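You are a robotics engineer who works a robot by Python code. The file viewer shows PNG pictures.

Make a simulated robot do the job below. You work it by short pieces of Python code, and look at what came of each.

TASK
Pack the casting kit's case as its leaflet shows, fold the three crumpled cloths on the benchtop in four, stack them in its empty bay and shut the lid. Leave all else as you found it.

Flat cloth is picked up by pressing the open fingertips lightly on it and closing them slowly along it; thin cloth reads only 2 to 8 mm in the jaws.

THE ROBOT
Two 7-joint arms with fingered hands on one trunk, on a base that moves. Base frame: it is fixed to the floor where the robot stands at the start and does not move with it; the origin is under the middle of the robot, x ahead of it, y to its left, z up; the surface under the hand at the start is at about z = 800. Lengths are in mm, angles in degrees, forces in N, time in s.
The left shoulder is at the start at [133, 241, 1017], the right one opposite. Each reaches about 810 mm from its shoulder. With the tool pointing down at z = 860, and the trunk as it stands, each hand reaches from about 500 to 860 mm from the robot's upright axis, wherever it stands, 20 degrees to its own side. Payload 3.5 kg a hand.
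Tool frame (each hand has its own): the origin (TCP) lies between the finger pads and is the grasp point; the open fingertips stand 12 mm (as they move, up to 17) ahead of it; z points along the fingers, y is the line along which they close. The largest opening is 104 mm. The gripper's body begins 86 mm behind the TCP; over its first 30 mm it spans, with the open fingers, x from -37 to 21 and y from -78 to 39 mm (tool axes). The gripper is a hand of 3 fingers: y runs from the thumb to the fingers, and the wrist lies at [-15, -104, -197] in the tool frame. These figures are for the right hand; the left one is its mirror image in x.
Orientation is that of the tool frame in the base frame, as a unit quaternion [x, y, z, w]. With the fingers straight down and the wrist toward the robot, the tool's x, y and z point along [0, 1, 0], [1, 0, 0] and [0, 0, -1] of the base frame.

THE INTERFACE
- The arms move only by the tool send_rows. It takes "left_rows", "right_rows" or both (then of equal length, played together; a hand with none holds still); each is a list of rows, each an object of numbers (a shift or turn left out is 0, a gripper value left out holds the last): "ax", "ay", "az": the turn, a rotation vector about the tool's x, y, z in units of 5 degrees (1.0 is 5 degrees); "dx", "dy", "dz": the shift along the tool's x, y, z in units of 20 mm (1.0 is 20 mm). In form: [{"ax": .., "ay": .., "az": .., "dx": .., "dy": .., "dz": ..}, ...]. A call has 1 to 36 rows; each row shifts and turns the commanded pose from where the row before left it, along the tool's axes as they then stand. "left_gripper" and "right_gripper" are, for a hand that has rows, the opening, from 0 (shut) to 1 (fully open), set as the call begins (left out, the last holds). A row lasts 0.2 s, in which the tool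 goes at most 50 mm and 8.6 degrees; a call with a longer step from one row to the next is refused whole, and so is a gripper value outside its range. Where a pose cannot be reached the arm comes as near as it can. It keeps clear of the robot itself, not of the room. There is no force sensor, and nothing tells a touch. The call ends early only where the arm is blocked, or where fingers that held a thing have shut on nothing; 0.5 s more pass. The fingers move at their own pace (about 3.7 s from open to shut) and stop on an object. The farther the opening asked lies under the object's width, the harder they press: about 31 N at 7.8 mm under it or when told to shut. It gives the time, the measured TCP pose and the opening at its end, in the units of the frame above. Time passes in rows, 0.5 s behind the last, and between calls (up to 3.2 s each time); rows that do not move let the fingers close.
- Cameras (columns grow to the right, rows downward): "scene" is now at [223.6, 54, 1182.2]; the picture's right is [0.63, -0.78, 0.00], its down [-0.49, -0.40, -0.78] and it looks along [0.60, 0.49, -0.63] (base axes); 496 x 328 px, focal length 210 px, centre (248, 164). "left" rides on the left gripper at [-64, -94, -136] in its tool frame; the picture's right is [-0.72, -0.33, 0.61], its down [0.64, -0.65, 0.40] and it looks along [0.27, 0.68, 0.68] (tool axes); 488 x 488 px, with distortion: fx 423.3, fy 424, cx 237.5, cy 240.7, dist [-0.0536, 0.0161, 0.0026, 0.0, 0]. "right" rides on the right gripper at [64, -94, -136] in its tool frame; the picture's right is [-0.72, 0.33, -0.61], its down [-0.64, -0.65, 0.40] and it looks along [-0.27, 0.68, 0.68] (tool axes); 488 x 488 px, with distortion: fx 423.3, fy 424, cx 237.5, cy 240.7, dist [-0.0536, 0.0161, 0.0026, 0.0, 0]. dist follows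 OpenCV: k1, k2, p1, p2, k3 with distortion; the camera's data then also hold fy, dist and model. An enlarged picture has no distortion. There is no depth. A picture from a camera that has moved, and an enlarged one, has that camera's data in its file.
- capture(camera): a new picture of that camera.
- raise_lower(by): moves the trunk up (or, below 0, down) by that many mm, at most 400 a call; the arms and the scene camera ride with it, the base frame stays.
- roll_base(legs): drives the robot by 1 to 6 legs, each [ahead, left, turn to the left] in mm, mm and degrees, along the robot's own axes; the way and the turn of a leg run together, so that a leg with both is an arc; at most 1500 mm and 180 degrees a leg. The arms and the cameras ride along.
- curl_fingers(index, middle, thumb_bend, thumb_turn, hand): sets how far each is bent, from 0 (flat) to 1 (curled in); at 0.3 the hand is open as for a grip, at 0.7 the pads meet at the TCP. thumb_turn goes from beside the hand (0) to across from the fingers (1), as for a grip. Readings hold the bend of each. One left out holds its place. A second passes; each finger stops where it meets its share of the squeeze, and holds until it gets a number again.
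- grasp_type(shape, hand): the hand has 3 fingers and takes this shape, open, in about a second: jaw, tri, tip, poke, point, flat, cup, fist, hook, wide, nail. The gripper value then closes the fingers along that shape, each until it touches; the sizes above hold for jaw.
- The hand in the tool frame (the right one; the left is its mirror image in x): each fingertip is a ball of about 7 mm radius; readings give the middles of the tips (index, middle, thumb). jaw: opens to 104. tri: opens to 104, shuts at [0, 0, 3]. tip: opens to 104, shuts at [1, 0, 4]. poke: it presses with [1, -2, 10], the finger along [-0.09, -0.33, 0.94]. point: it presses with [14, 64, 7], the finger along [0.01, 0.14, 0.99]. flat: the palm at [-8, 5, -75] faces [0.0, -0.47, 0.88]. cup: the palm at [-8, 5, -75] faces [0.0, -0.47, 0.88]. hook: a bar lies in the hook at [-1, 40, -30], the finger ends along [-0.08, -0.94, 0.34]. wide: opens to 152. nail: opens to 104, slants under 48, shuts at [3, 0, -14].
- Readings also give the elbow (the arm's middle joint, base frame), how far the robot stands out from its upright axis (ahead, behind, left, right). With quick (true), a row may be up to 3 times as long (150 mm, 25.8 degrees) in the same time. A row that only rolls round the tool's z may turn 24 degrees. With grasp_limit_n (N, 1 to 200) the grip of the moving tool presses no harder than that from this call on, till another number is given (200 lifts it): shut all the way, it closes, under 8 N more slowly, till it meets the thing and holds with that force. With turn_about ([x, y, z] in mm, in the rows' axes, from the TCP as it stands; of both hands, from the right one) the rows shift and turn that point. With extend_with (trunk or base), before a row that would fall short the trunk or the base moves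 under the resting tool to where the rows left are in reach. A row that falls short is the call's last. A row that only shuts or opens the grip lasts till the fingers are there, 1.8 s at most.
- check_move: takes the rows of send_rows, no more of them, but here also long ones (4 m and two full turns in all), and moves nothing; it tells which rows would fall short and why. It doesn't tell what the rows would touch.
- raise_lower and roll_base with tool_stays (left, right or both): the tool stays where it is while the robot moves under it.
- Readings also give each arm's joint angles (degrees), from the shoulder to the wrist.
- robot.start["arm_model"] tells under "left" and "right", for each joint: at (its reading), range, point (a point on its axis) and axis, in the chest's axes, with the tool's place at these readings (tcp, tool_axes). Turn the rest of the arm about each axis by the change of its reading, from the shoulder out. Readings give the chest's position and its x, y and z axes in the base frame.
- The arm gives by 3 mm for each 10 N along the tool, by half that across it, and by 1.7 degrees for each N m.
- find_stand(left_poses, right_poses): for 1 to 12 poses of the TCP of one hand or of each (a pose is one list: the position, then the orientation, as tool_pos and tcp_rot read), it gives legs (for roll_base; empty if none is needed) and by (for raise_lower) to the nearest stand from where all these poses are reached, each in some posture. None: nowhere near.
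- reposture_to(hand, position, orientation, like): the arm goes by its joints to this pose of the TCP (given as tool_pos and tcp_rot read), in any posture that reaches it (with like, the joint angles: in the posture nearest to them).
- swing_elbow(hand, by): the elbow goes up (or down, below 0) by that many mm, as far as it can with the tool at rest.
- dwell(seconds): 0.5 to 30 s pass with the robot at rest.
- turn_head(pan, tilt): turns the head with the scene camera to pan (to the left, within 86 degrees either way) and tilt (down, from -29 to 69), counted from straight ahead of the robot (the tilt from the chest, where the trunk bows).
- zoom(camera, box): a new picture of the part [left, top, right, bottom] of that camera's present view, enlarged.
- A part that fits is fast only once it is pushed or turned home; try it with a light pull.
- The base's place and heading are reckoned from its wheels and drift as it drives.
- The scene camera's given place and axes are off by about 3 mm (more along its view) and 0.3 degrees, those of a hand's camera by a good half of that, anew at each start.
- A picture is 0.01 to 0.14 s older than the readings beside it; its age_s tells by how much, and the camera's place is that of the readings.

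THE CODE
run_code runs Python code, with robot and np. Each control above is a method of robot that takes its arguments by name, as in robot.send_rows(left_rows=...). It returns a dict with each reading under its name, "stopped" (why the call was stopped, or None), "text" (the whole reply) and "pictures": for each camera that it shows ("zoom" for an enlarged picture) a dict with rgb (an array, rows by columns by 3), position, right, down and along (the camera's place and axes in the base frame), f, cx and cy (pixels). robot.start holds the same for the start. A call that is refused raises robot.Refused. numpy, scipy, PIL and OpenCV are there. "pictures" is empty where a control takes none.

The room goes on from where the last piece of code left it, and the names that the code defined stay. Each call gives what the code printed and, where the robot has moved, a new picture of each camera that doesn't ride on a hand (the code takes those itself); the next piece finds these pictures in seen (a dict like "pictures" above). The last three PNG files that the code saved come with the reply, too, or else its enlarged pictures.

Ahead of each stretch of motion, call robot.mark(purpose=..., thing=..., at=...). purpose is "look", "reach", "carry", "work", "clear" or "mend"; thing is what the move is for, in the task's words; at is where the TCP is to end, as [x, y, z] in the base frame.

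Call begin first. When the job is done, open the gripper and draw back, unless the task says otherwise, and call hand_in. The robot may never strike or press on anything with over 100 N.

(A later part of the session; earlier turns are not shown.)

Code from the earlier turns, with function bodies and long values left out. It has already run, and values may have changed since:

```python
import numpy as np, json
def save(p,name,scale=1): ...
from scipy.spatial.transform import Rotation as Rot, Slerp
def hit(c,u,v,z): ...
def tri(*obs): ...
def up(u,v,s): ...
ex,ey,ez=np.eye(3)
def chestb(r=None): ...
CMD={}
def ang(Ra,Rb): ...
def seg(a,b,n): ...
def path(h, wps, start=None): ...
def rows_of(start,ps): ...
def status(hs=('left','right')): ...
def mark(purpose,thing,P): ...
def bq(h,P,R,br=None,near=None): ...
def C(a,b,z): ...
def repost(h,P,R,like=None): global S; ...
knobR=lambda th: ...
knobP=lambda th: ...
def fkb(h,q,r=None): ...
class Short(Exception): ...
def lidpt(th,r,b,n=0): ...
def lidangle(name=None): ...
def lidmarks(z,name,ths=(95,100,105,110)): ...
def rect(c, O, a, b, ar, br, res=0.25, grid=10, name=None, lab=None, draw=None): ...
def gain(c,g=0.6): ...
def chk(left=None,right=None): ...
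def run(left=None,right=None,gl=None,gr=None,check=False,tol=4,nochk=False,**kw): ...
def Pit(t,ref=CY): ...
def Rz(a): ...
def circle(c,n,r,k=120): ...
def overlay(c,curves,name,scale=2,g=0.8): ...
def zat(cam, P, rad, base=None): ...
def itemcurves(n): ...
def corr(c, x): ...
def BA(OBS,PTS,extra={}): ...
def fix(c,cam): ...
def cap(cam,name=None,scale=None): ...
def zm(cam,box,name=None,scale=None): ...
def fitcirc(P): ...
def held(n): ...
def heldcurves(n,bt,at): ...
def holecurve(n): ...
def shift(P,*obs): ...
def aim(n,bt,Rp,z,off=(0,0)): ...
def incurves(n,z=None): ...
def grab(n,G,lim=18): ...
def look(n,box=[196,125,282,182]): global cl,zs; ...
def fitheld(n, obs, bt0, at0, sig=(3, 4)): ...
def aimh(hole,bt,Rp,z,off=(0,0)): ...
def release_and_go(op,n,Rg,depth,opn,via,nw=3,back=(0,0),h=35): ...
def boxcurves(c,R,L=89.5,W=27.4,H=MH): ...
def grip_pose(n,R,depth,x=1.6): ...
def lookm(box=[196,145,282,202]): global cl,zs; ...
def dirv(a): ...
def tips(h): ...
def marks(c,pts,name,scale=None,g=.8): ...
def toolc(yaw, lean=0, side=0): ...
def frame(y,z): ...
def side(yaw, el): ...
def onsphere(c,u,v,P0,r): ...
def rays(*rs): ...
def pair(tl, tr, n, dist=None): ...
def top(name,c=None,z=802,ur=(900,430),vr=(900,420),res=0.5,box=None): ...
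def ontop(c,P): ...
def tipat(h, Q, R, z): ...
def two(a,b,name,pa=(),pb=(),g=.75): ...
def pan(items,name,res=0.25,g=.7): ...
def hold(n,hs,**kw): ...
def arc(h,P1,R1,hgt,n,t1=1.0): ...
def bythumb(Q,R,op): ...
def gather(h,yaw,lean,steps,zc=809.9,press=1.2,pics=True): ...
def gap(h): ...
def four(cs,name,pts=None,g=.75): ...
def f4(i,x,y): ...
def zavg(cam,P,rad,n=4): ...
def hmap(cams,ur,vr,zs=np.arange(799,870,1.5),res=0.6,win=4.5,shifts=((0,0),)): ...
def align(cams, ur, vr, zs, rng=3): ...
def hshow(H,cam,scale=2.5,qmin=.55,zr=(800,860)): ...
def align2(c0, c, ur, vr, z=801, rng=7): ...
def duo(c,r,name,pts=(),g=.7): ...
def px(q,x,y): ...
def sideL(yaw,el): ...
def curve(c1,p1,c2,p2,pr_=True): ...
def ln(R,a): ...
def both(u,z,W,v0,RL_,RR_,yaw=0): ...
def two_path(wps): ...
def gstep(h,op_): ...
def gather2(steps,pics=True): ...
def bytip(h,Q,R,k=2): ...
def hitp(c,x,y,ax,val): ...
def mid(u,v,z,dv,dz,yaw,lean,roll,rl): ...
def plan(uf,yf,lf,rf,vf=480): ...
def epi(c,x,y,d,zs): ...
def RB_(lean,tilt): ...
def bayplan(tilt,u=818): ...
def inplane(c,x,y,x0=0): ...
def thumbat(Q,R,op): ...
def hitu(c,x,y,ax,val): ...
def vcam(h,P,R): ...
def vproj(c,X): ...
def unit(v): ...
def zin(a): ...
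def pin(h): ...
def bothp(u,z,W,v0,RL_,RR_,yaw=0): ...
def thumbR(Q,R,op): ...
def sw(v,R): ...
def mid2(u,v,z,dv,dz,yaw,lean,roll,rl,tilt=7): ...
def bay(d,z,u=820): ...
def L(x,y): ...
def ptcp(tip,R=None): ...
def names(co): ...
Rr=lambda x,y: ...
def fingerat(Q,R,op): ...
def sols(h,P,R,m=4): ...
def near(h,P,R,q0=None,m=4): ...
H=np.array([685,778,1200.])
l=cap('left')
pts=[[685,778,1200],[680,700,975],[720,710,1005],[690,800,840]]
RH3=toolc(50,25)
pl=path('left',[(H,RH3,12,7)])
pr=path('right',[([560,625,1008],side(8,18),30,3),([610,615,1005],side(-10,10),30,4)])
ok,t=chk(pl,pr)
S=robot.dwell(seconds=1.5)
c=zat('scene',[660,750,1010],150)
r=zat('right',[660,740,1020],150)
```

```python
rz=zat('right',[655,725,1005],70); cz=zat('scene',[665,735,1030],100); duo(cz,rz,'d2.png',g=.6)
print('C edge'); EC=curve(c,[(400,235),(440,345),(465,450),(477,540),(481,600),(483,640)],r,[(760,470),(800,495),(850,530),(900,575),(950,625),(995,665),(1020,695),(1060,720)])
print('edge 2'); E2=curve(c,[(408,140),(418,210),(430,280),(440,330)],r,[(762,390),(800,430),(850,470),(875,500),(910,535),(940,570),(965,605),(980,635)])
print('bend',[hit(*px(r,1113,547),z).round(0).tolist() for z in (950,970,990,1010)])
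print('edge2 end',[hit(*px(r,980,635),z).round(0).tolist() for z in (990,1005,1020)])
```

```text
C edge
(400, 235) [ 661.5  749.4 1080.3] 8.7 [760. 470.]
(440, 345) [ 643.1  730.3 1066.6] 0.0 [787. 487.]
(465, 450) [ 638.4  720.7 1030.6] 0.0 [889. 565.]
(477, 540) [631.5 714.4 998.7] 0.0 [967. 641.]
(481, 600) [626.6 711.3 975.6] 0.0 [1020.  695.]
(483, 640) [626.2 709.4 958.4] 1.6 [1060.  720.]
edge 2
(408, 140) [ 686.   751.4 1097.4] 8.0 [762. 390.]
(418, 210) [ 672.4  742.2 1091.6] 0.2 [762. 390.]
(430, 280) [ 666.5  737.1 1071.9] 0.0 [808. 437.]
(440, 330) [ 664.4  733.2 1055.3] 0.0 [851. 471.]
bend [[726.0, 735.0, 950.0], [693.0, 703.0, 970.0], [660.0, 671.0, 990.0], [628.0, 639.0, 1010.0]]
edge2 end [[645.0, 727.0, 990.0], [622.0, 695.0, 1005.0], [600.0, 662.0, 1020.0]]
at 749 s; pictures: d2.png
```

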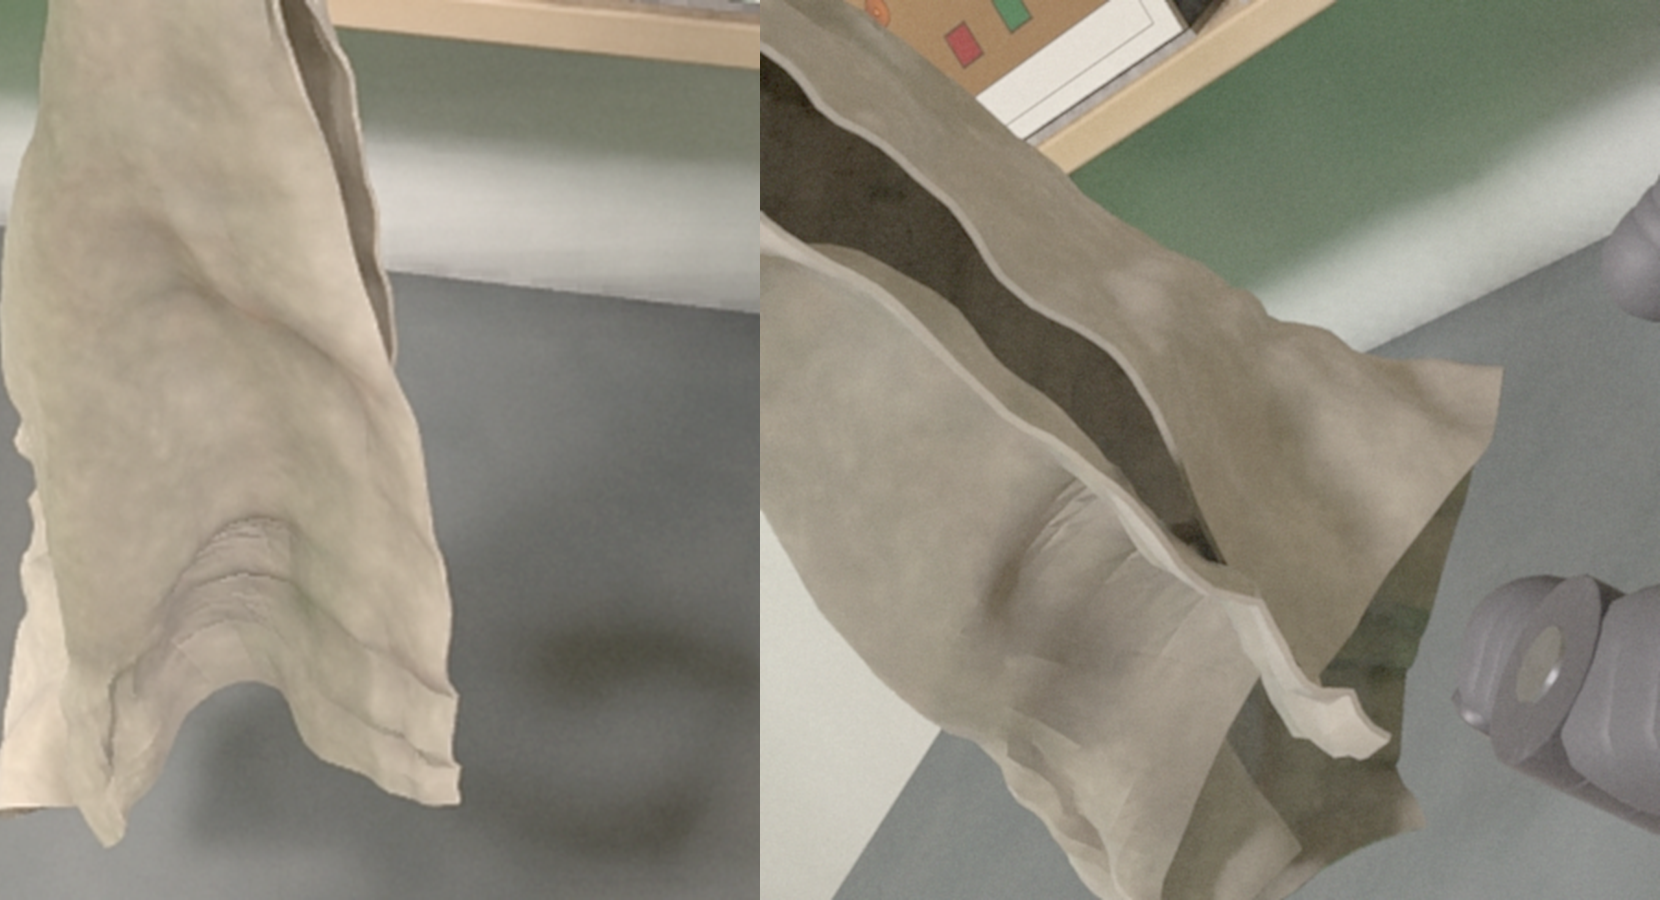

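```python
Cc=tri(px(cz,459,801),px(rz,1388,742)); print(Cc)
Eb=curve(cz,[(430,803),(400,793),(360,780),(320,760),(298,730),(285,695)],rz,[(1388,742),(1365,756),(1330,755),(1295,735),(1275,705),(1258,682),(1240,712),(1222,745),(1195,790),(1170,850)])
Eu=curve(cz,[(460,768),(456,700),(448,660),(450,600),(432,520),(420,440)],rz,[(1388,742),(1355,695),(1320,688),(1290,645),(1260,600),(1215,592),(1170,560),(1125,505),(1060,440),(1000,400),(940,345)])
def flipL(yaw,fw,lean=-28,lat=0):
    # hand axis tilted fw degrees into the bench (and lat to the left), closing line at yaw
    return Rot.from_rotvec(ex*np.radians(lat)).as_matrix()@Rot.from_rotvec(-ey*np.radians(fw)).as_matrix()@toolc(yaw,lean)
for P in [(680,800,1150),(800,800,1075),(750,800,1006),(600,800,915),(500,800,845),(660,800,822),(680,880,1150),(800,880,1075),(500,880,845),(660,880,822)]:
    o=[]
    for fw in (10,25,40,55):
        best=None
        for ps in range(40,220,5):
            q=sols('left',P,flipL(ps,fw)); q=q[(q[:,5]<0)&(q[:,6]>0)] if len(q) else q
            if len(q): best=ps
            elif best is not None: break
        o.append(best)
    print(P,o)
```

```text
(array([626.36, 709.59, 957.87]), [1.1, 1.1])
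(430, 803) [602.  714.2 982.1] 0.0 [1184.  816.]
(400, 793) [607.1 721.6 978.2] 0.0 [1187.  808.]
(360, 780) [614.2 731.7 972.9] 0.0 [1192.  797.]
(320, 760) [641.9 745.7 946.8] 0.0 [1322.  750.]
(298, 730) [636.7 750.2 962.2] 0.0 [1229.  732.]
(285, 695) [650.9 756.  958.3] 0.2 [1258.  682.]
(460, 768) [629.5 710.3 964.2] 0.0 [1365.  709.]
(456, 700) [632.7 712.6 983.5] 0.0 [1274.  621.]
(448, 660) [631.4 714.9 997.4] 0.0 [1194.  577.]
(450, 600) [ 633.8  715.6 1013.5] 0.0 [1118.  498.]
(432, 520) [ 637.5  720.8 1032.7] 0.0 [1010.  406.]
(420, 440) [ 643.2  725.7 1046.3] 2.4 [940. 345.]
(680, 800, 1150) [125, 105, 95, 110]
(800, 800, 1075) [145, 160, 160, 160]
(750, 800, 1006) [130, 130, 160, 160]
(600, 800, 915) [100, 115, 165, 160]
(500, 800, 845) [95, 160, 160, 155]
(660, 800, 822) [160, 160, 160, 155]
(680, 880, 1150) [130, 110, 110, 120]
(800, 880, 1075) [175, 175, 180, 175]
(500, 880, 845) [110, 175, 175, 175]
(660, 880, 822) [175, 175, 175, 175]
at 749 s; pictures: none, as the robot has not moved
```

```python
Pc=np.array([635,728,971.]); Rc=side(-22,-6)
pr=path('right',[(Pc-Rc[:,2]*48,Rc,20)]); pr2=path('right',[(Pc,Rc,12)],pr[-1])
ok,t=chk(None,pr+pr2); print(t[:200])
mark('reach','white cloth',Pc)
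run(None,pr,gr=32,quiet=True); status()
cz=zat('scene',Pc,60); rz=zat('right',Pc,55); duo(cz,rz,'d.png',pts=[Pc,Cc[0]],g=.6)
```

```text
8 rows: every row is in reach
left at [ 684.9  776.5 1199.7] err [-0.1 -1.5 -0.3] 0.2 open 0.0 q [132, 3, -115, 85, 75, -107, 118]
right at [617.  683.3 965.9] err [-0.1 -0.5 -0.1] 0.2 open 30.0 q [4, 7, -29, 103, 12, -3, 87]
at 751 s; pictures: scene, d.png
```

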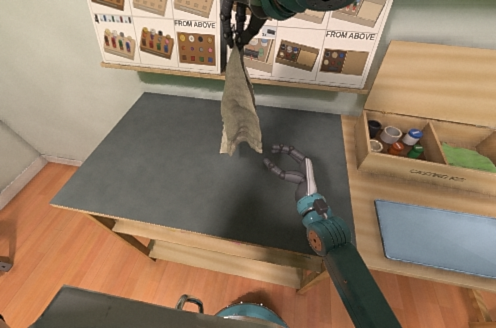

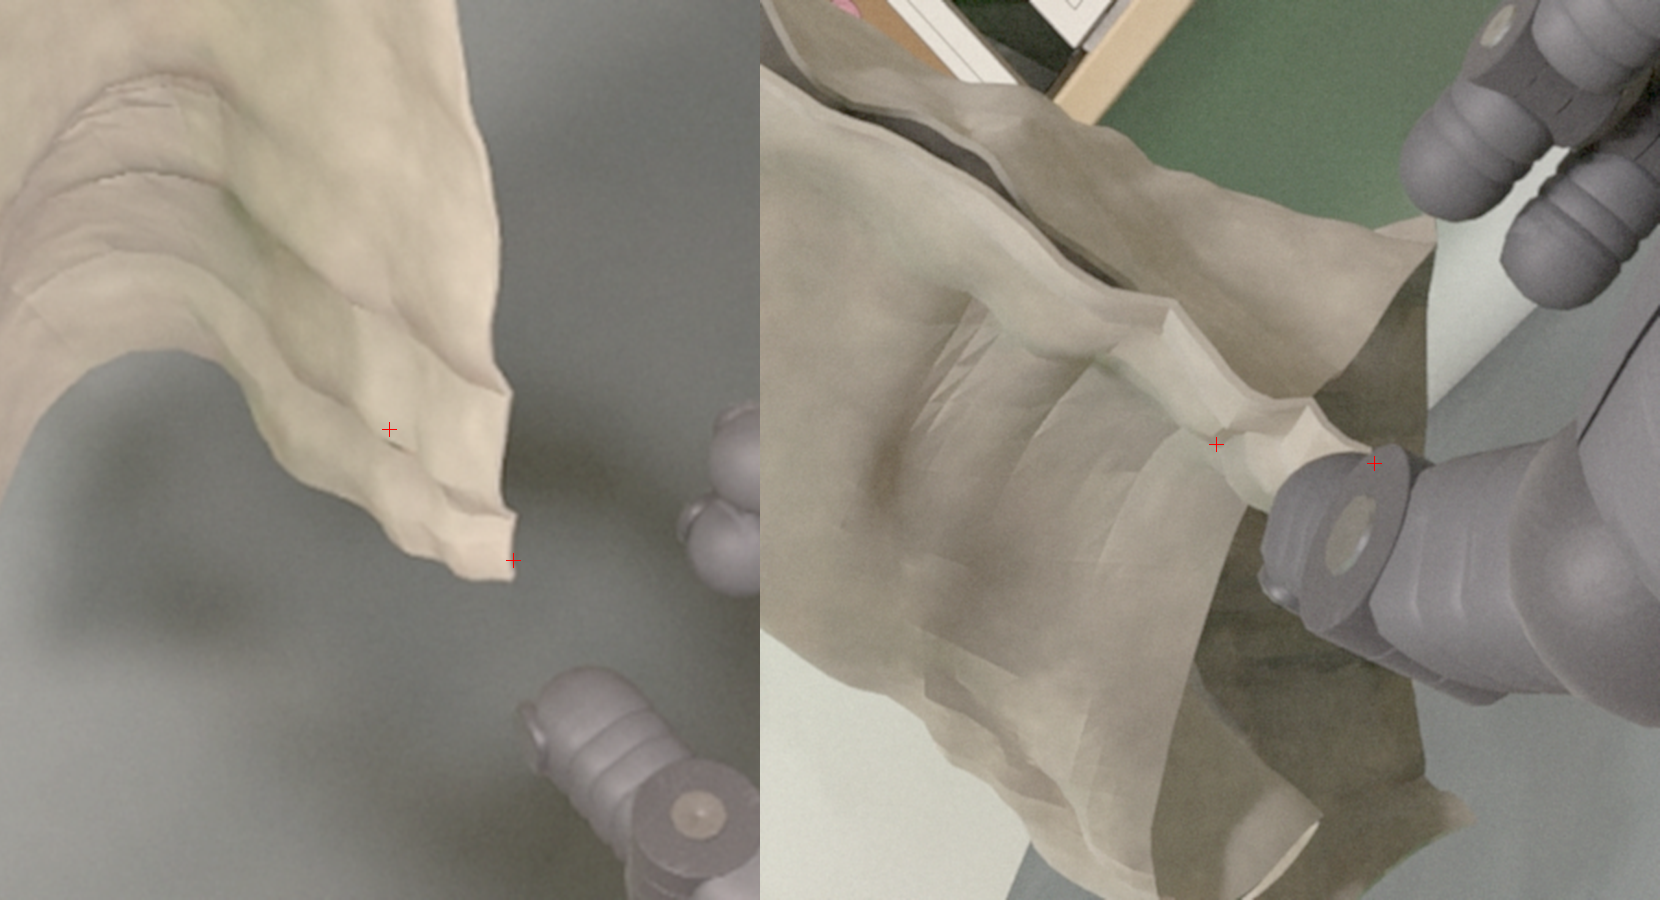

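```python
Pc2=Pc-Rc[:,1]*4+[0,0,0.5]
run(None,path('right',[(Pc2,Rc,12)]),quiet=True)
r1=zat('right',Pc2,50); c1=zat('scene',Pc2,55)
run(None,[CMD['right']]*7,gr=0,quiet=True,nochk=True,grasp_limit_n=20); print(gap('right'),S['right_fingertips'])
r2=zat('right',Pc2,50); c2=zat('scene',Pc2,55); duo(c1,r1,'d1.png',g=.6); duo(c2,r2,'d2.png',g=.6)
```

```text
[11.6 11.3] [[7.0, 1.0, 4.2], [-9.9, -0.2, 3.6], [-1.1, -7.2, 3.2]]
at 756 s; pictures: scene, d1.png, d2.png
```

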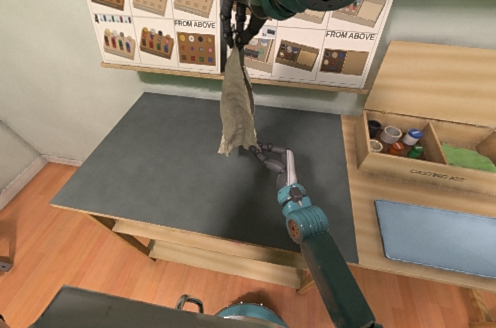

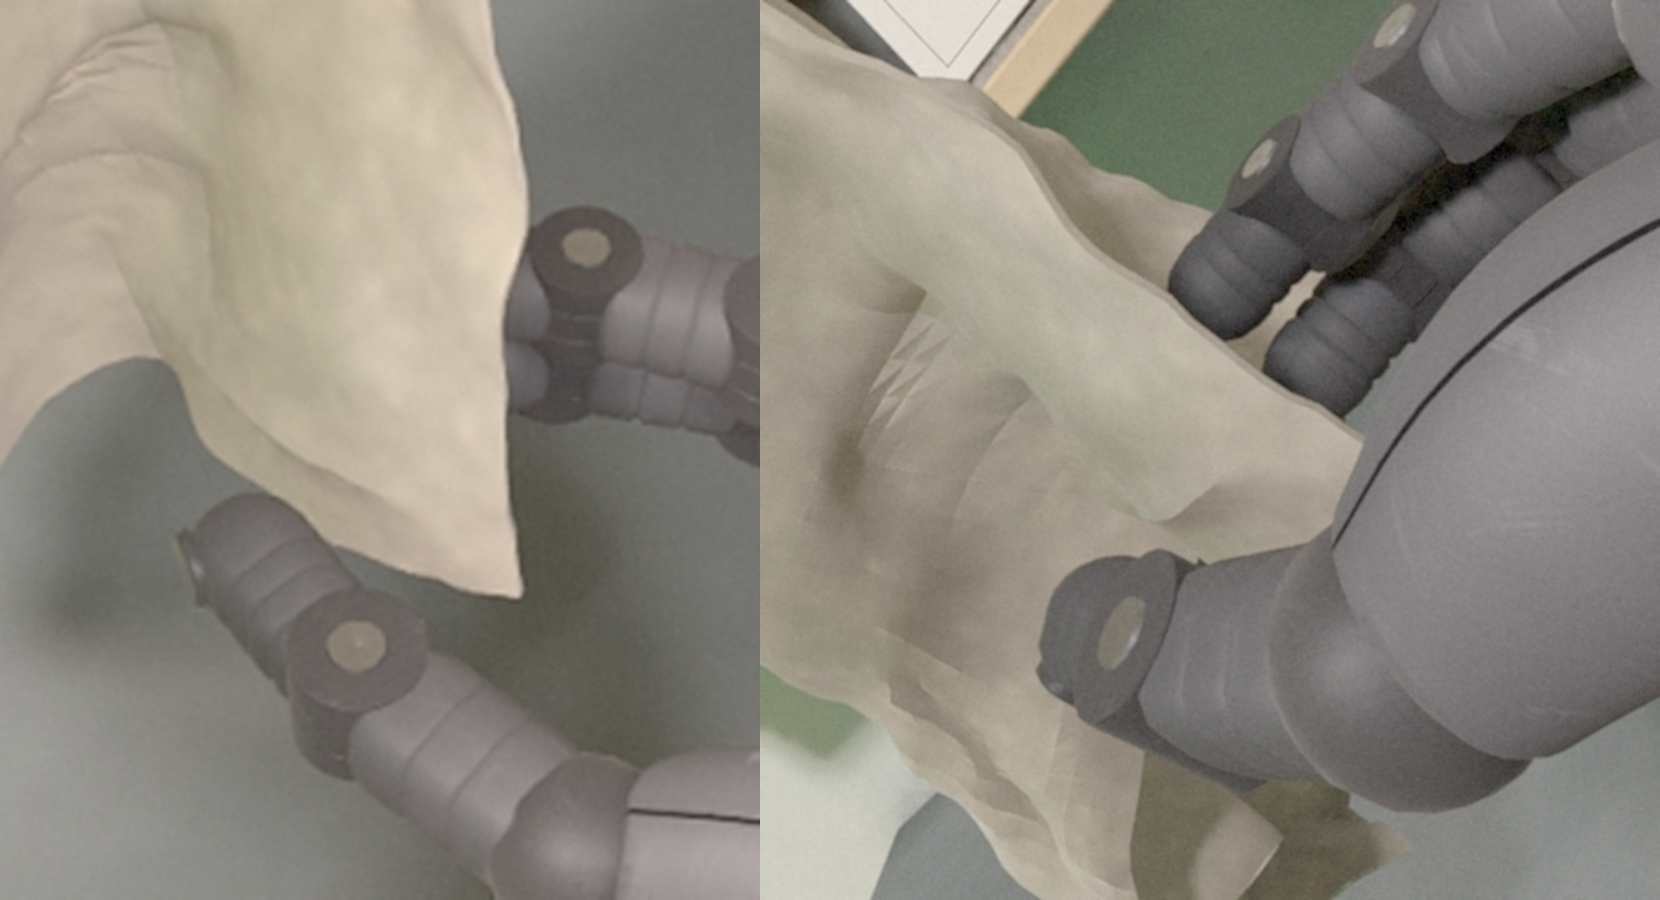

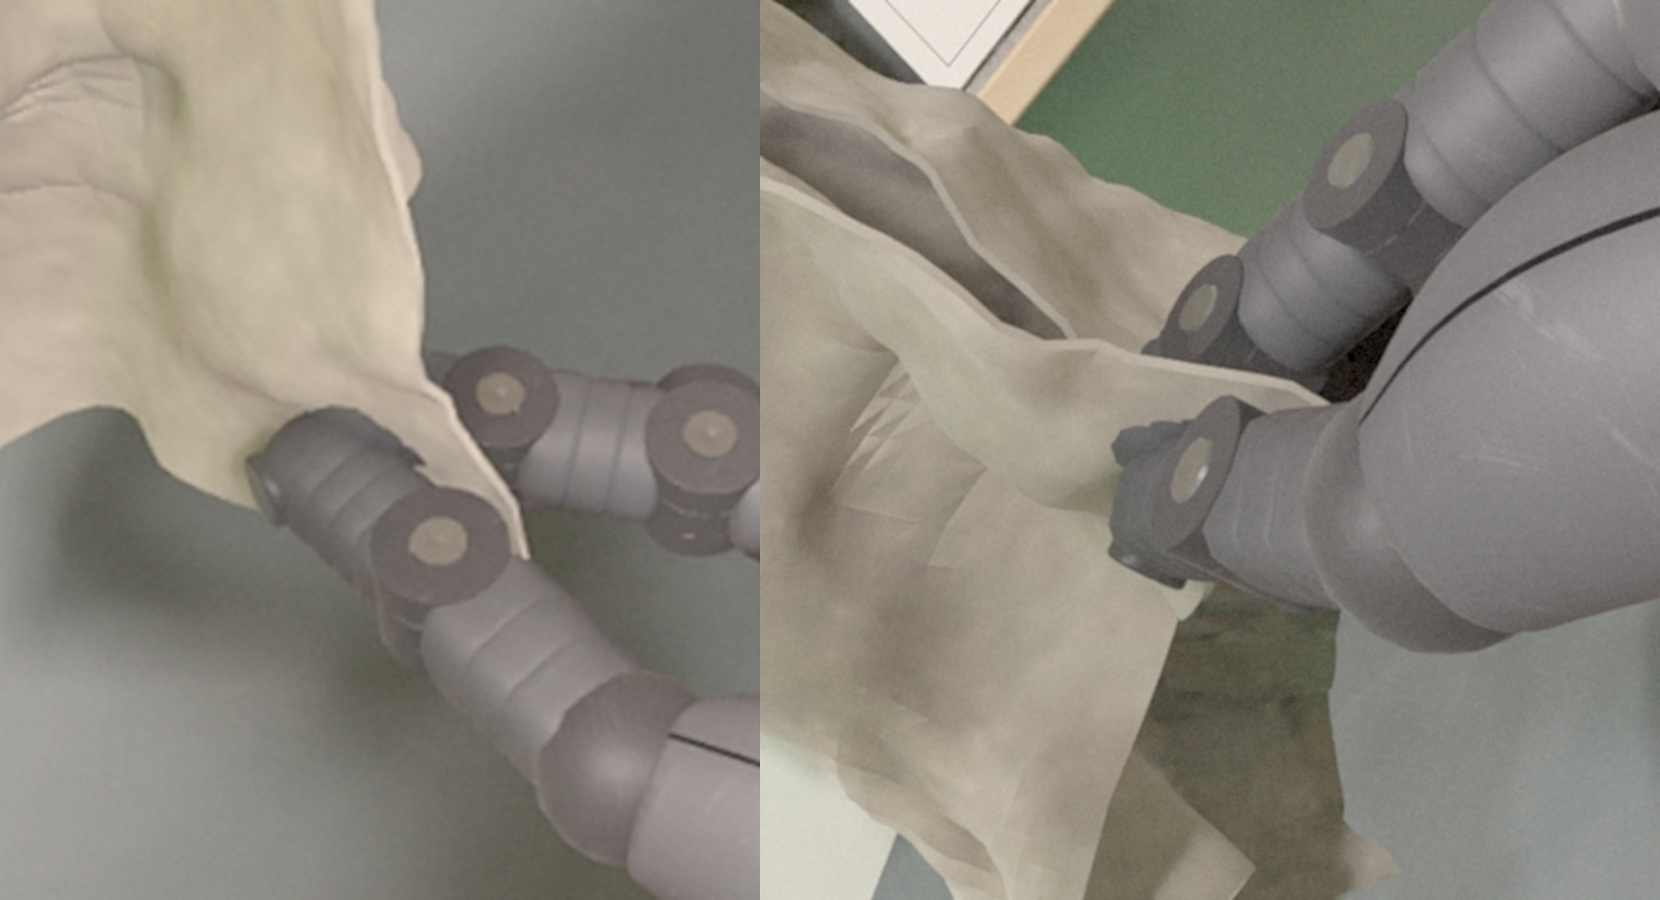

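```python
oL=np.array([3,-2,4.]); oR=np.array([-1,-3,4.])
RR0=ln(side(9,78),18)
def slerp(R0,R1,t): return R0@Rot.from_rotvec(Rot.from_matrix(R0.T@R1).as_rotvec()*t).as_matrix()
for yaw,fw,v0_ in [(155,25,700),(150,25,700),(145,25,700),(150,25,720),(140,25,700)]:
    RLa=flipL(yaw,fw)
    A=((np.array([730,790,1150.]),slerp(CMD['left'][1],RLa,.5)),(np.array([675,655,1015.]),side(-10,22)))
    Bq=bothp(775,1095,222,v0_,RLa,RR0)
    pl,pr=two_path([(A,9),(Bq,9)]); ok,t=chk(pl,pr); print(yaw,fw,v0_,t[:260])
    print(ang(CMD['left'][1],RLa),[int(np.linalg.norm(a[0]-b[0])) for a,b in zip(pl,pr)])
    if ok: break
print([near('left',*p) is not None and near('left',*p).round().tolist() for p in pl[::3]+[pl[-1]]])
```

```text
155 25 700 18 rows: left hand would fall short: row 14, 15, 16, 17, 18 (row 14: joint 3, 7 at its end (1 is at the shoulder); short by 4.0 mm and 4.0 degrees; another posture of the arm reaches the last pose; with extend_with the robot looks for a place from which the ro
118.54108598328058 [232, 225, 218, 213, 208, 204, 201, 199, 198, 194, 191, 190, 192, 195, 200, 207, 216, 226]
150 25 700 18 rows: left hand would fall short: row 15, 16, 17, 18 (row 15: joint 6, 7 at its end (1 is at the shoulder); short by 6.0 mm and 5.0 degrees; another posture of the arm reaches the last pose; with extend_with the robot looks for a place from which the rows a
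113.97159880477562 [232, 225, 218, 213, 208, 204, 201, 199, 198, 194, 191, 191, 192, 195, 201, 207, 216, 226]
145 25 700 18 rows: left hand would fall short: row 16, 17, 18 (row 16: joint 6, 7 at its end (1 is at the shoulder); short by 7.0 mm and 6.0 degrees; another posture of the arm reaches the last pose; with extend_with the robot looks for a place from which the rows are i
109.42610376171433 [232, 225, 218, 213, 208, 204, 201, 199, 198, 194, 191, 191, 192, 195, 201, 208, 216, 226]
150 25 720 18 rows: left hand would fall short: row 15, 16, 17, 18 (row 15: joint 6, 7 at its end (1 is at the shoulder); short by 7.0 mm and 5.0 degrees; another posture of the arm reaches the last pose; with extend_with the robot looks for a place from which the rows a
113.97159880477562 [232, 225, 218, 213, 208, 204, 201, 199, 198, 194, 191, 191, 192, 195, 201, 207, 216, 226]
140 25 700 18 rows: every row is in reach
104.90818784005876 [232, 225, 218, 213, 208, 204, 201, 199, 198, 194, 191, 191, 192, 196, 201, 208, 216, 226]
[[132.0, 3.0, -115.0, 83.0, 77.0, -106.0, 122.0], [128.0, 4.0, -113.0, 77.0, 81.0, -105.0, 134.0], [125.0, 6.0, -112.0, 73.0, 84.0, -103.0, 146.0], [123.0, 9.0, -111.0, 71.0, 88.0, -98.0, 158.0], [103.0, 15.0, -81.0, 71.0, 66.0, -109.0, 167.0], [134.0, 6.0, -142.0, 72.0, -57.0, 63.0, -3.0], [118.0, 21.0, -112.0, 74.0, 96.0, -75.0, -168.0]]
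at 756 s; pictures: scene
```

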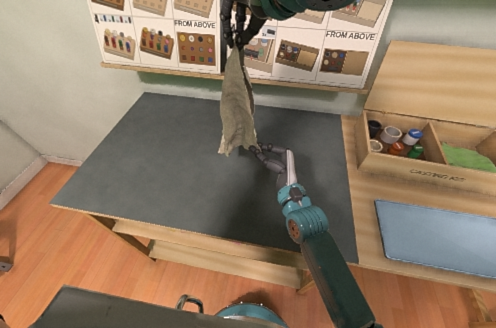

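```python
v0=690; Wd=230
RR1=ln(side(12,80),8); RRf=ln(side(10,84),-6)
def plan(yaw,fw,yawn,fwn,yawf,fwf):
    RLa=flipL(yaw,fw); RLn=flipL(yawn,fwn); RLf=flipL(yawf,fwf)
    A=((np.array([730,790,1150.]),slerp(CMD['left'][1],RLa,.5)),(np.array([675,655,1015.]),side(-10,22)))
    w0=[(A,8),(bothp(775,1095,222,v0,RLa,RR0),8)]
    w1=[(bothp(u,z,Wd,v0,RLa,RR0),n) for u,z,n in [(810,1072,1),(808,1045,1),(785,1022,1),(750,1006,1),(690,975,1)]]
    w2=[(bothp(600,915,Wd,v0,slerp(RLa,RLn,.5),ln(side(10,80),13)),2),(bothp(520,862,Wd,v0,RLn,RR1),2),(bothp(482,842,Wd,v0,RLn,RR1),1)]
    w3=[(bothp(575,895,Wd,v0,slerp(RLn,RLf,.5),RR1),3),(bothp(670,822,Wd,v0,RLf,RRf),3)]
    return w0,w1,w2,w3
for a in [(140,25,140,35,150,5),(140,35,140,40,150,5),(145,40,145,45,150,0),(135,30,135,40,140,0)]:
    w0,w1,w2,w3=plan(*a); pl,pr=two_path(w0+w1+w2+w3); ok,t=chk(pl,pr); print(a,t[:330])
```

```text
(140, 25, 140, 35, 150, 5) 32 rows: left hand would fall short: row 21, 22, 23, 24, 29, 30, 31, 32 (row 21: joint 6, 7 at its end (1 is at the shoulder); short by 46.0 mm and 0.0 degrees; another posture of the arm reaches the last pose; with extend_with the robot looks for a place from which the rows are in reach)
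(140, 35, 140, 40, 150, 5) 32 rows: left hand would fall short: row 29, 30, 31, 32 (row 29: the arm would meet the robot's body; short by 18.0 mm and 3.0 degrees; another posture of the arm reaches the last pose; with extend_with the robot looks for a place from which the rows are in reach)
(145, 40, 145, 45, 150, 0) 32 rows: left hand would fall short: row 29, 30, 31, 32 (row 29: the arm would meet the robot's body; short by 15.0 mm and 3.0 degrees; another posture of the arm reaches the last pose; with extend_with the robot looks for a place from which the rows are in reach)
(135, 30, 135, 40, 140, 0) 32 rows: left hand would fall short: row 29, 30, 31, 32 (row 29: the arm would meet the robot's body; short by 24.0 mm and 4.0 degrees; another posture of the arm reaches the last pose; with extend_with the robot looks for a place from which the rows are in reach)
at 756 s; pictures: scene
```

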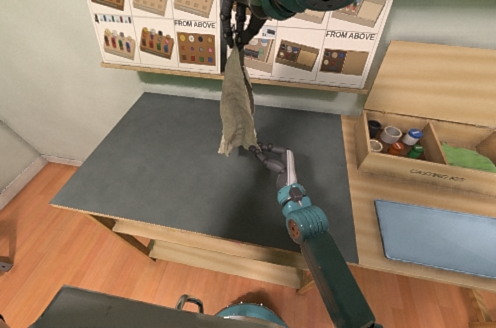

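```python
w0,w1,w2,w3=plan(145,40,145,45,150,30)
pl,pr=two_path([(w0[0][0],8),(w0[1][0],8)]); ok,t=chk(pl,pr); print(t[:200])
mark('work','white cloth',pr[-1][0])
run(pl,pr,quiet=True,tol=8); S=robot.dwell(seconds=1.0); status(); print(gap('left'),gap('right'))
c=zm('scene',[170,50,330,200]); save(gain(c,.75),'s.png',3)
l=cap('left'); r=cap('right'); two(l,r,'lr.png')
```

```text
16 rows: every row is in reach
left at [ 772.3  804.1 1095.5] err [-0.  -1.5 -0.7] 0.1 open 0.0 q [63, 4, -27, 90, 10, -112, 172]
right at [ 777.   578.7 1099.2] err [ 0.4 -0.6 -0.6] 0.3 open 0.0 q [77, 28, -56, 92, 38, -68, 52]
[10.4 11.9] [11.9 10.9]
at 763 s; pictures: scene, s.png, lr.png
```

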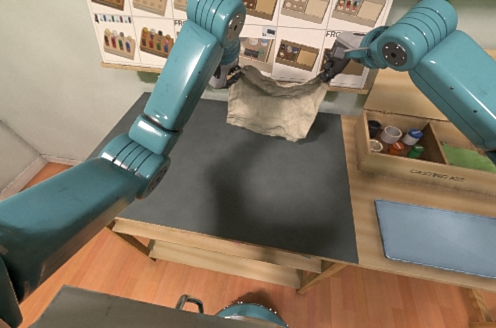

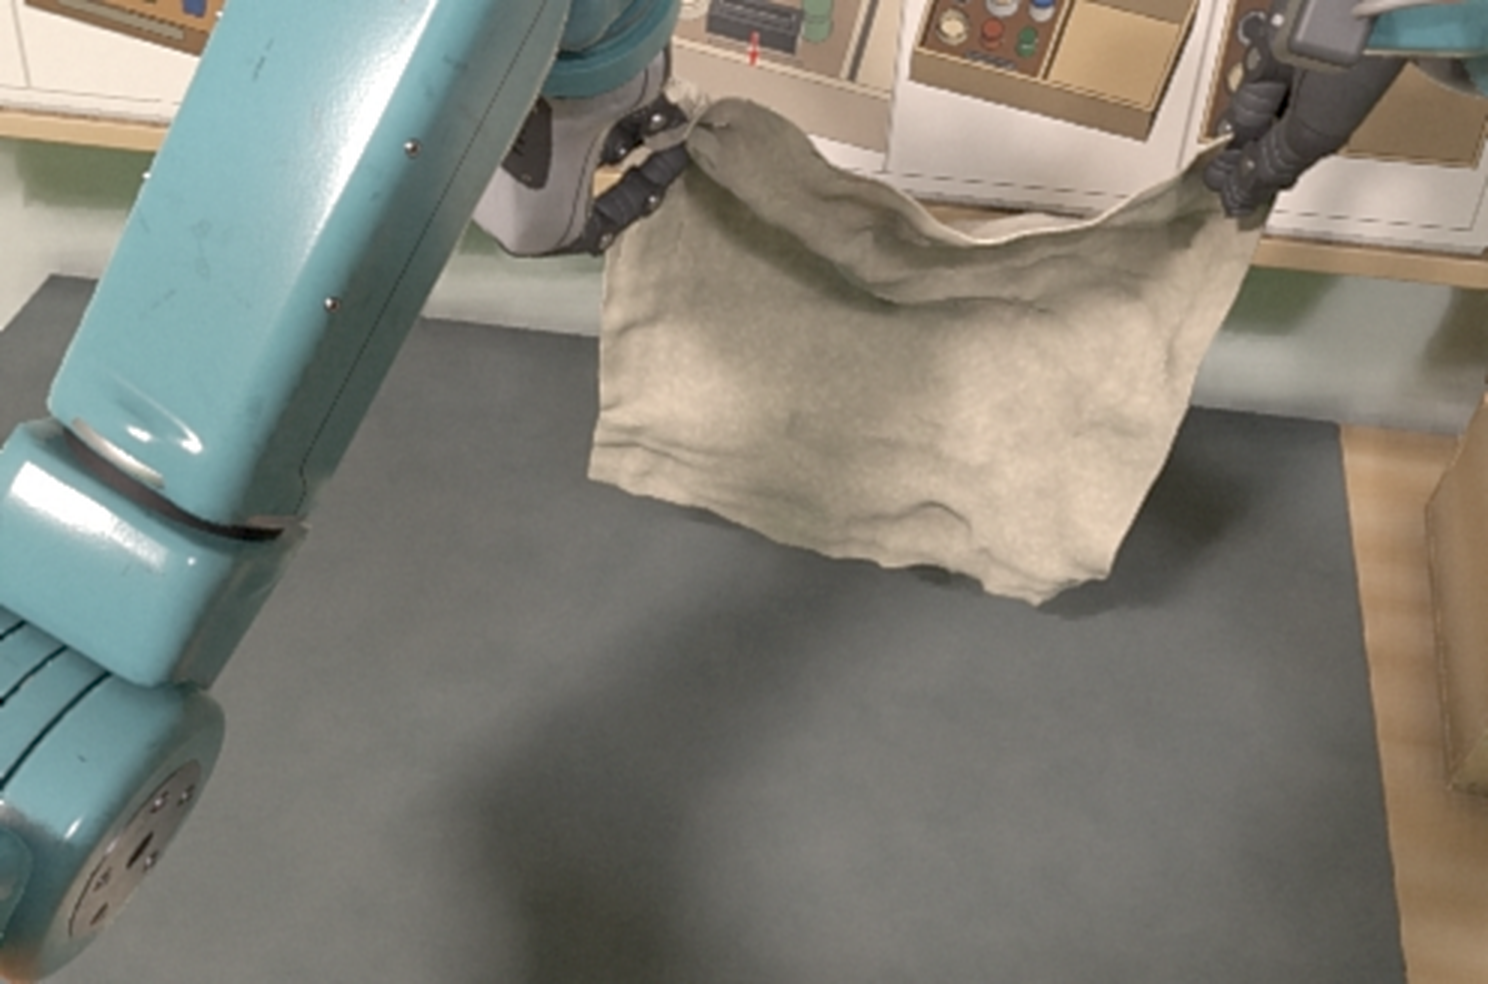

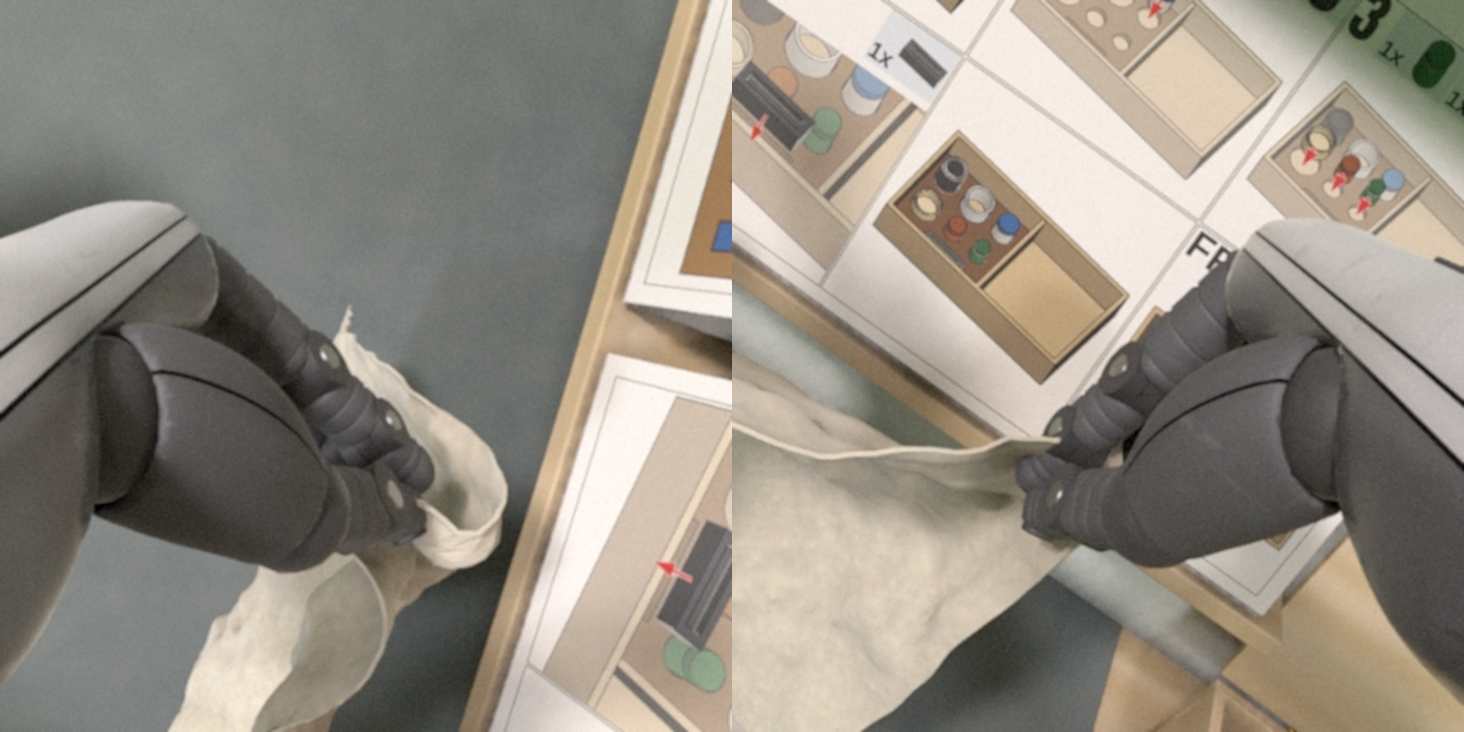

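```python
for xy in [(590,478),(1107,577),(1037,603),(820,555)]:
    print(xy,[hit(c,*up(*xy,3),z).round(0).tolist() for z in (802,815,830,850)])
print(tri((c,*up(590,478,3)),(l,*up(350,306,1.5))))
lz=zm('left',[200,190,360,400]); cz=zm('scene',[222,55,272,105]); duo(cz,lz,'d.png',g=.7)
```

```text
(590, 478) [[894.0, 884.0, 802.0], [880.0, 879.0, 815.0], [863.0, 874.0, 830.0], [841.0, 867.0, 850.0]]
(1107, 577) [[861.0, 568.0, 802.0], [848.0, 571.0, 815.0], [832.0, 574.0, 830.0], [811.0, 578.0, 850.0]]
(1037, 603) [[833.0, 607.0, 802.0], [820.0, 609.0, 815.0], [805.0, 611.0, 830.0], [785.0, 613.0, 850.0]]
(820, 555) [[851.0, 734.0, 802.0], [838.0, 733.0, 815.0], [822.0, 732.0, 830.0], [801.0, 730.0, 850.0]]
(array([807.79, 855.28, 880.19]), [0.8, 0.8])
at 763 s; pictures: d.png
```

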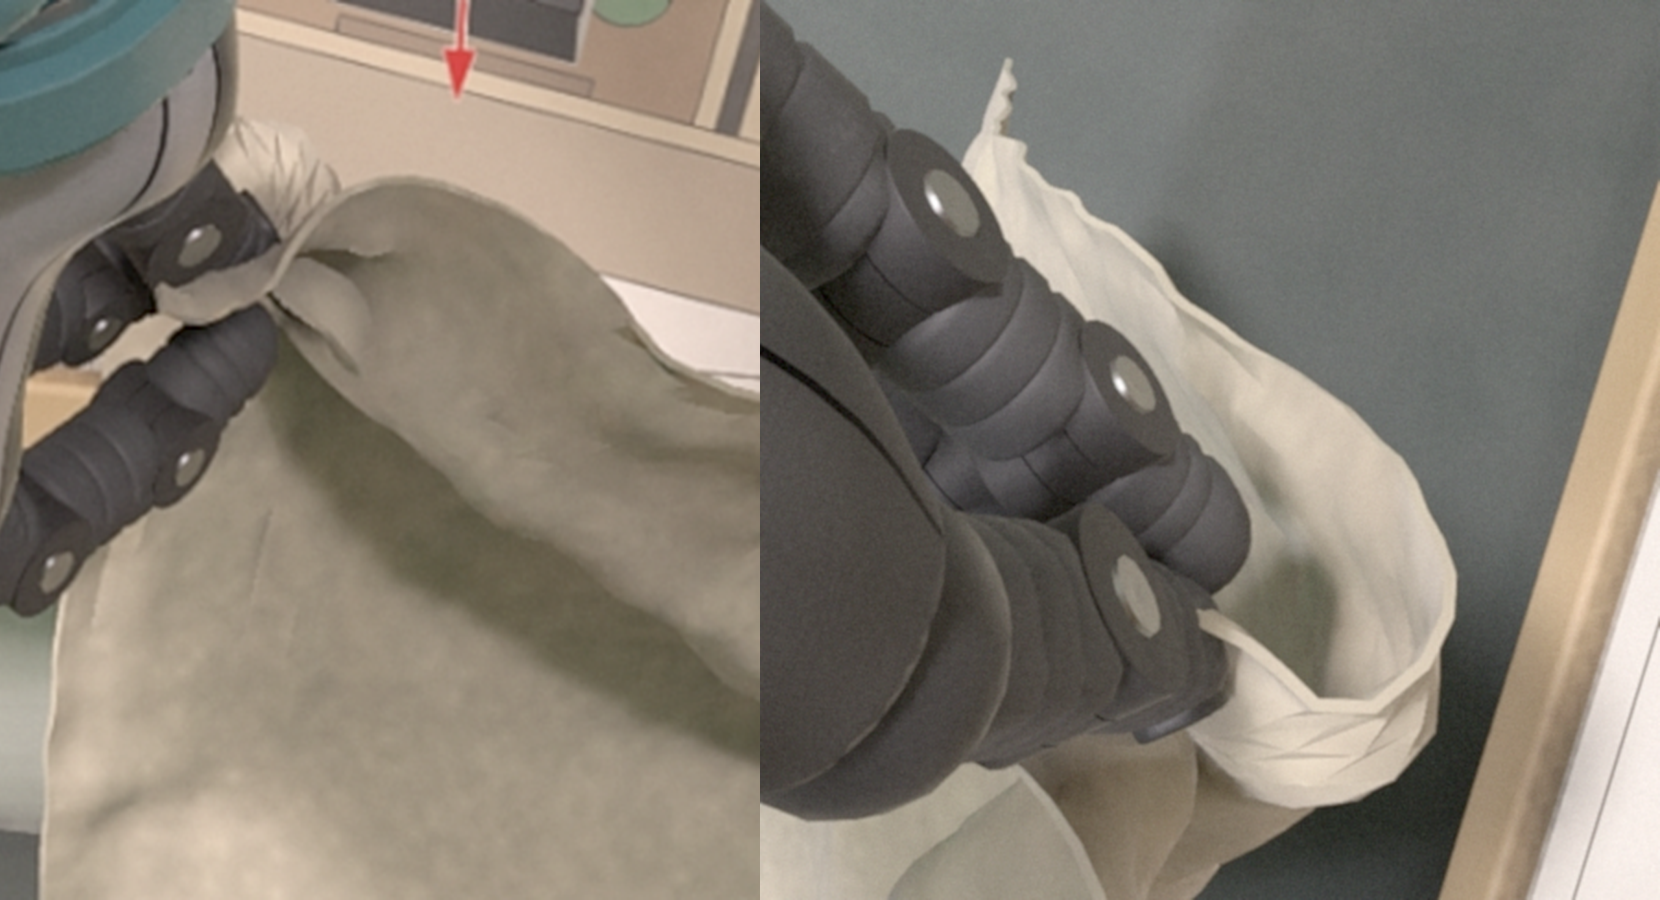

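```python
Wd=238; RLa=flipL(145,40); RLn=flipL(145,45)
w1=[(bothp(u,z,Wd,v0,RLa,RR0),n) for u,z,n in [(782,1066,2),(765,1038,2),(735,1010,2),(688,976,3)]]
w2=[(bothp(600,915,Wd,v0,slerp(RLa,RLn,.5),ln(side(10,80),13)),4),(bothp(530,868,Wd,v0,RLn,RR1),4)]
w2b=[(bothp(486,846,Wd,v0,RLn,RR1),3)]
ok,t=chk(*two_path(w1+w2+w2b)); print(t[:300])
P,R=w2b[0][0][0]; print('left low points',[(P+R@np.array(q)).round(0).tolist() for q in [(0,41,-50),(0,39,-100),(-21,39,-116),(37,39,-116),(10,45,-85)]])
mark('work','white cloth',w2b[-1][0][1][0])
run(*two_path(w1+w2[:1]),quiet=True,tol=8); status(); print(gap('left'),gap('right'))
c=zm('scene',[185,95,345,235]); save(gain(c,.75),'s.png',3); l=cap('left'); r=cap('right'); two(l,r,'lr.png')
```

```text
20 rows: every row is in reach
left low points [[431.0, 848.0, 830.0], [387.0, 860.0, 849.0], [381.0, 882.0, 863.0], [357.0, 834.0, 840.0], [395.0, 851.0, 835.0]]
left at [597.2 812.8 915.5] err [-0.2 -0.7 -0.6] 0.3 open 0.0 q [13, 8, -29, 127, -12, -100, 172]
right at [602.4 571.3 919.7] err [ 0.5 -0.2  0. ] 0.3 open 0.0 q [47, 42, -64, 125, 14, -71, 69]
[10.4 11.9] [11.9 12.5]
at 767 s; pictures: scene, s.png, lr.png
```

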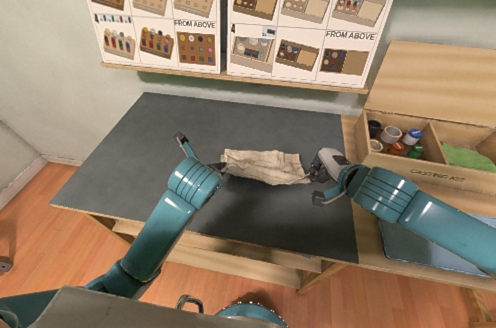

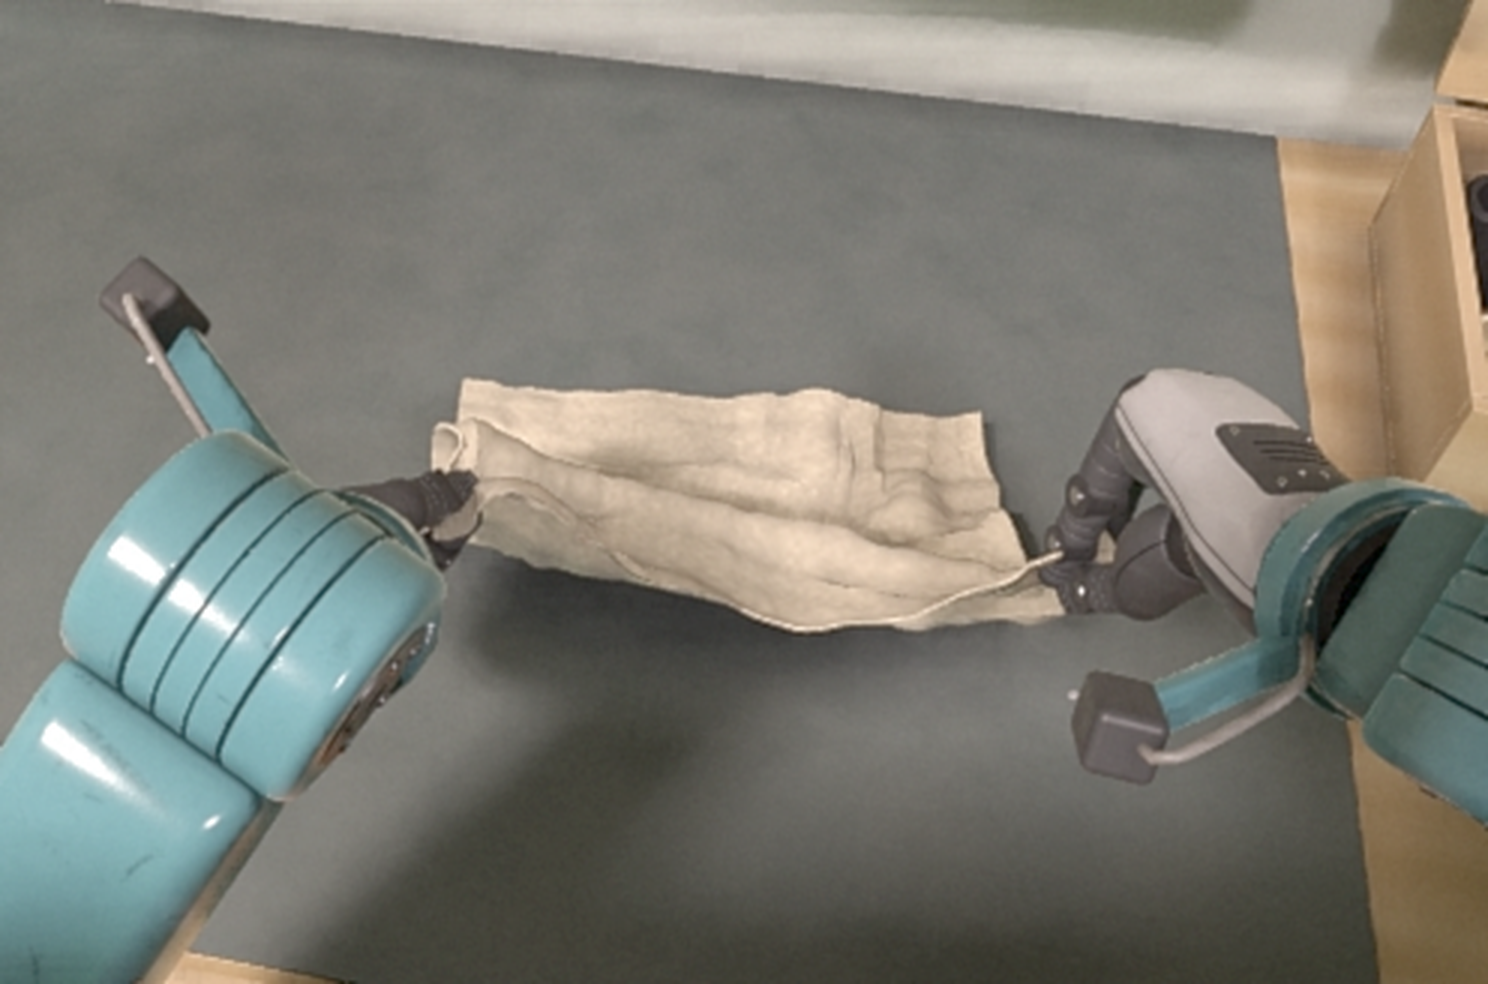

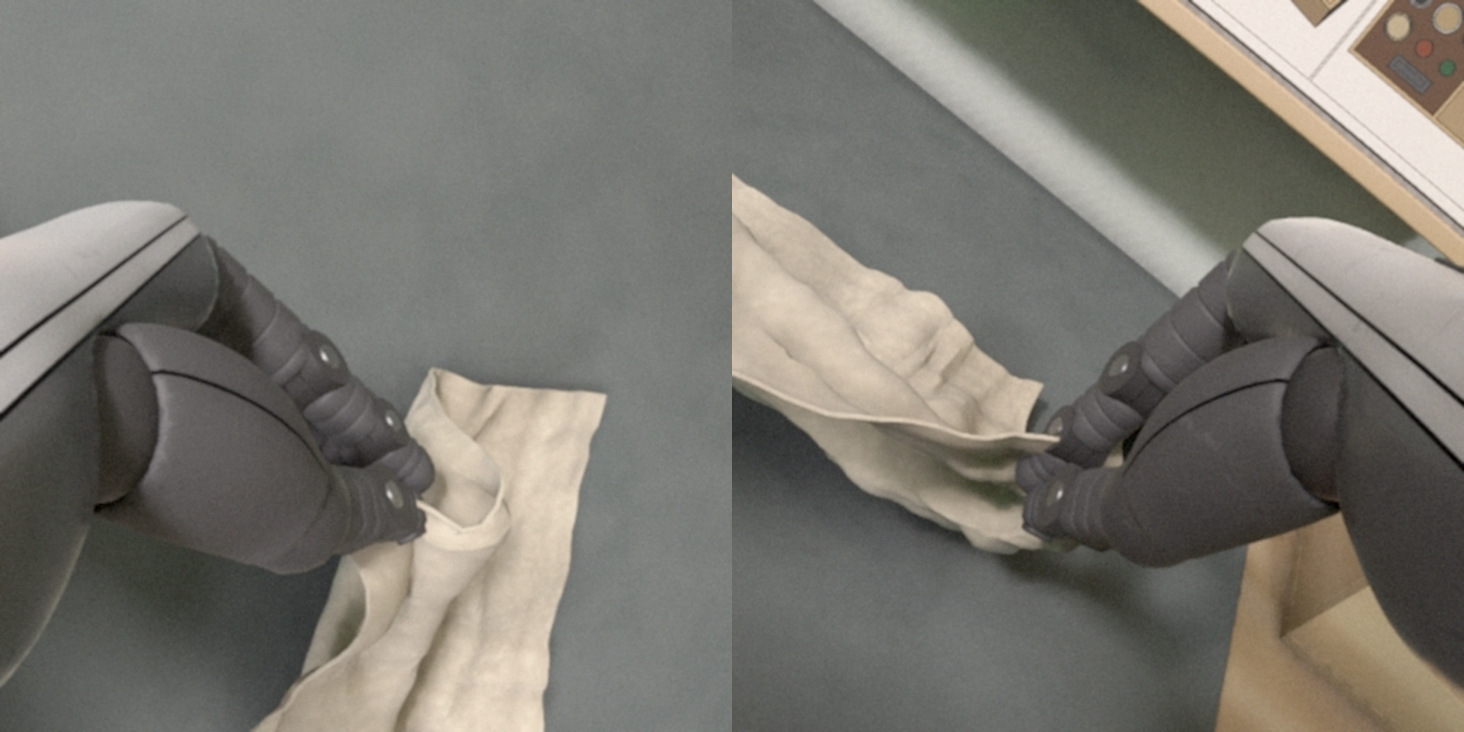

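```python
print([hit(c,*up(*xy,3),803).round(0).tolist() for xy in [(463,380),(981,412)]])
run(*two_path(w2[1:]+w2b),quiet=True,tol=8); status(); print(gap('left'),gap('right'))
c=top('t.png',box=[185,105,345,240],ur=(820,440),vr=(880,480),res=0.4); save(gain(c,.75),'s.png',3); l=cap('left'); r=cap('right'); two(l,r,'lr.png')
```

```text
[[753.0, 855.0, 803.0], [776.0, 591.0, 803.0]]
left at [482.6 812.9 846.5] err [-0.6 -0.6 -0.4] 0.2 open 0.0 q [-20, 6, -29, 134, -30, -76, 172]
right at [488.7 570.7 850.6] err [ 0.4 -1.   0.1] 0.0 open 0.0 q [32, 46, -71, 135, -1, -71, 75]
[10.4 11.9] [11.9 12.5]
at 768 s; pictures: scene, t.png, s.png, lr.png
```

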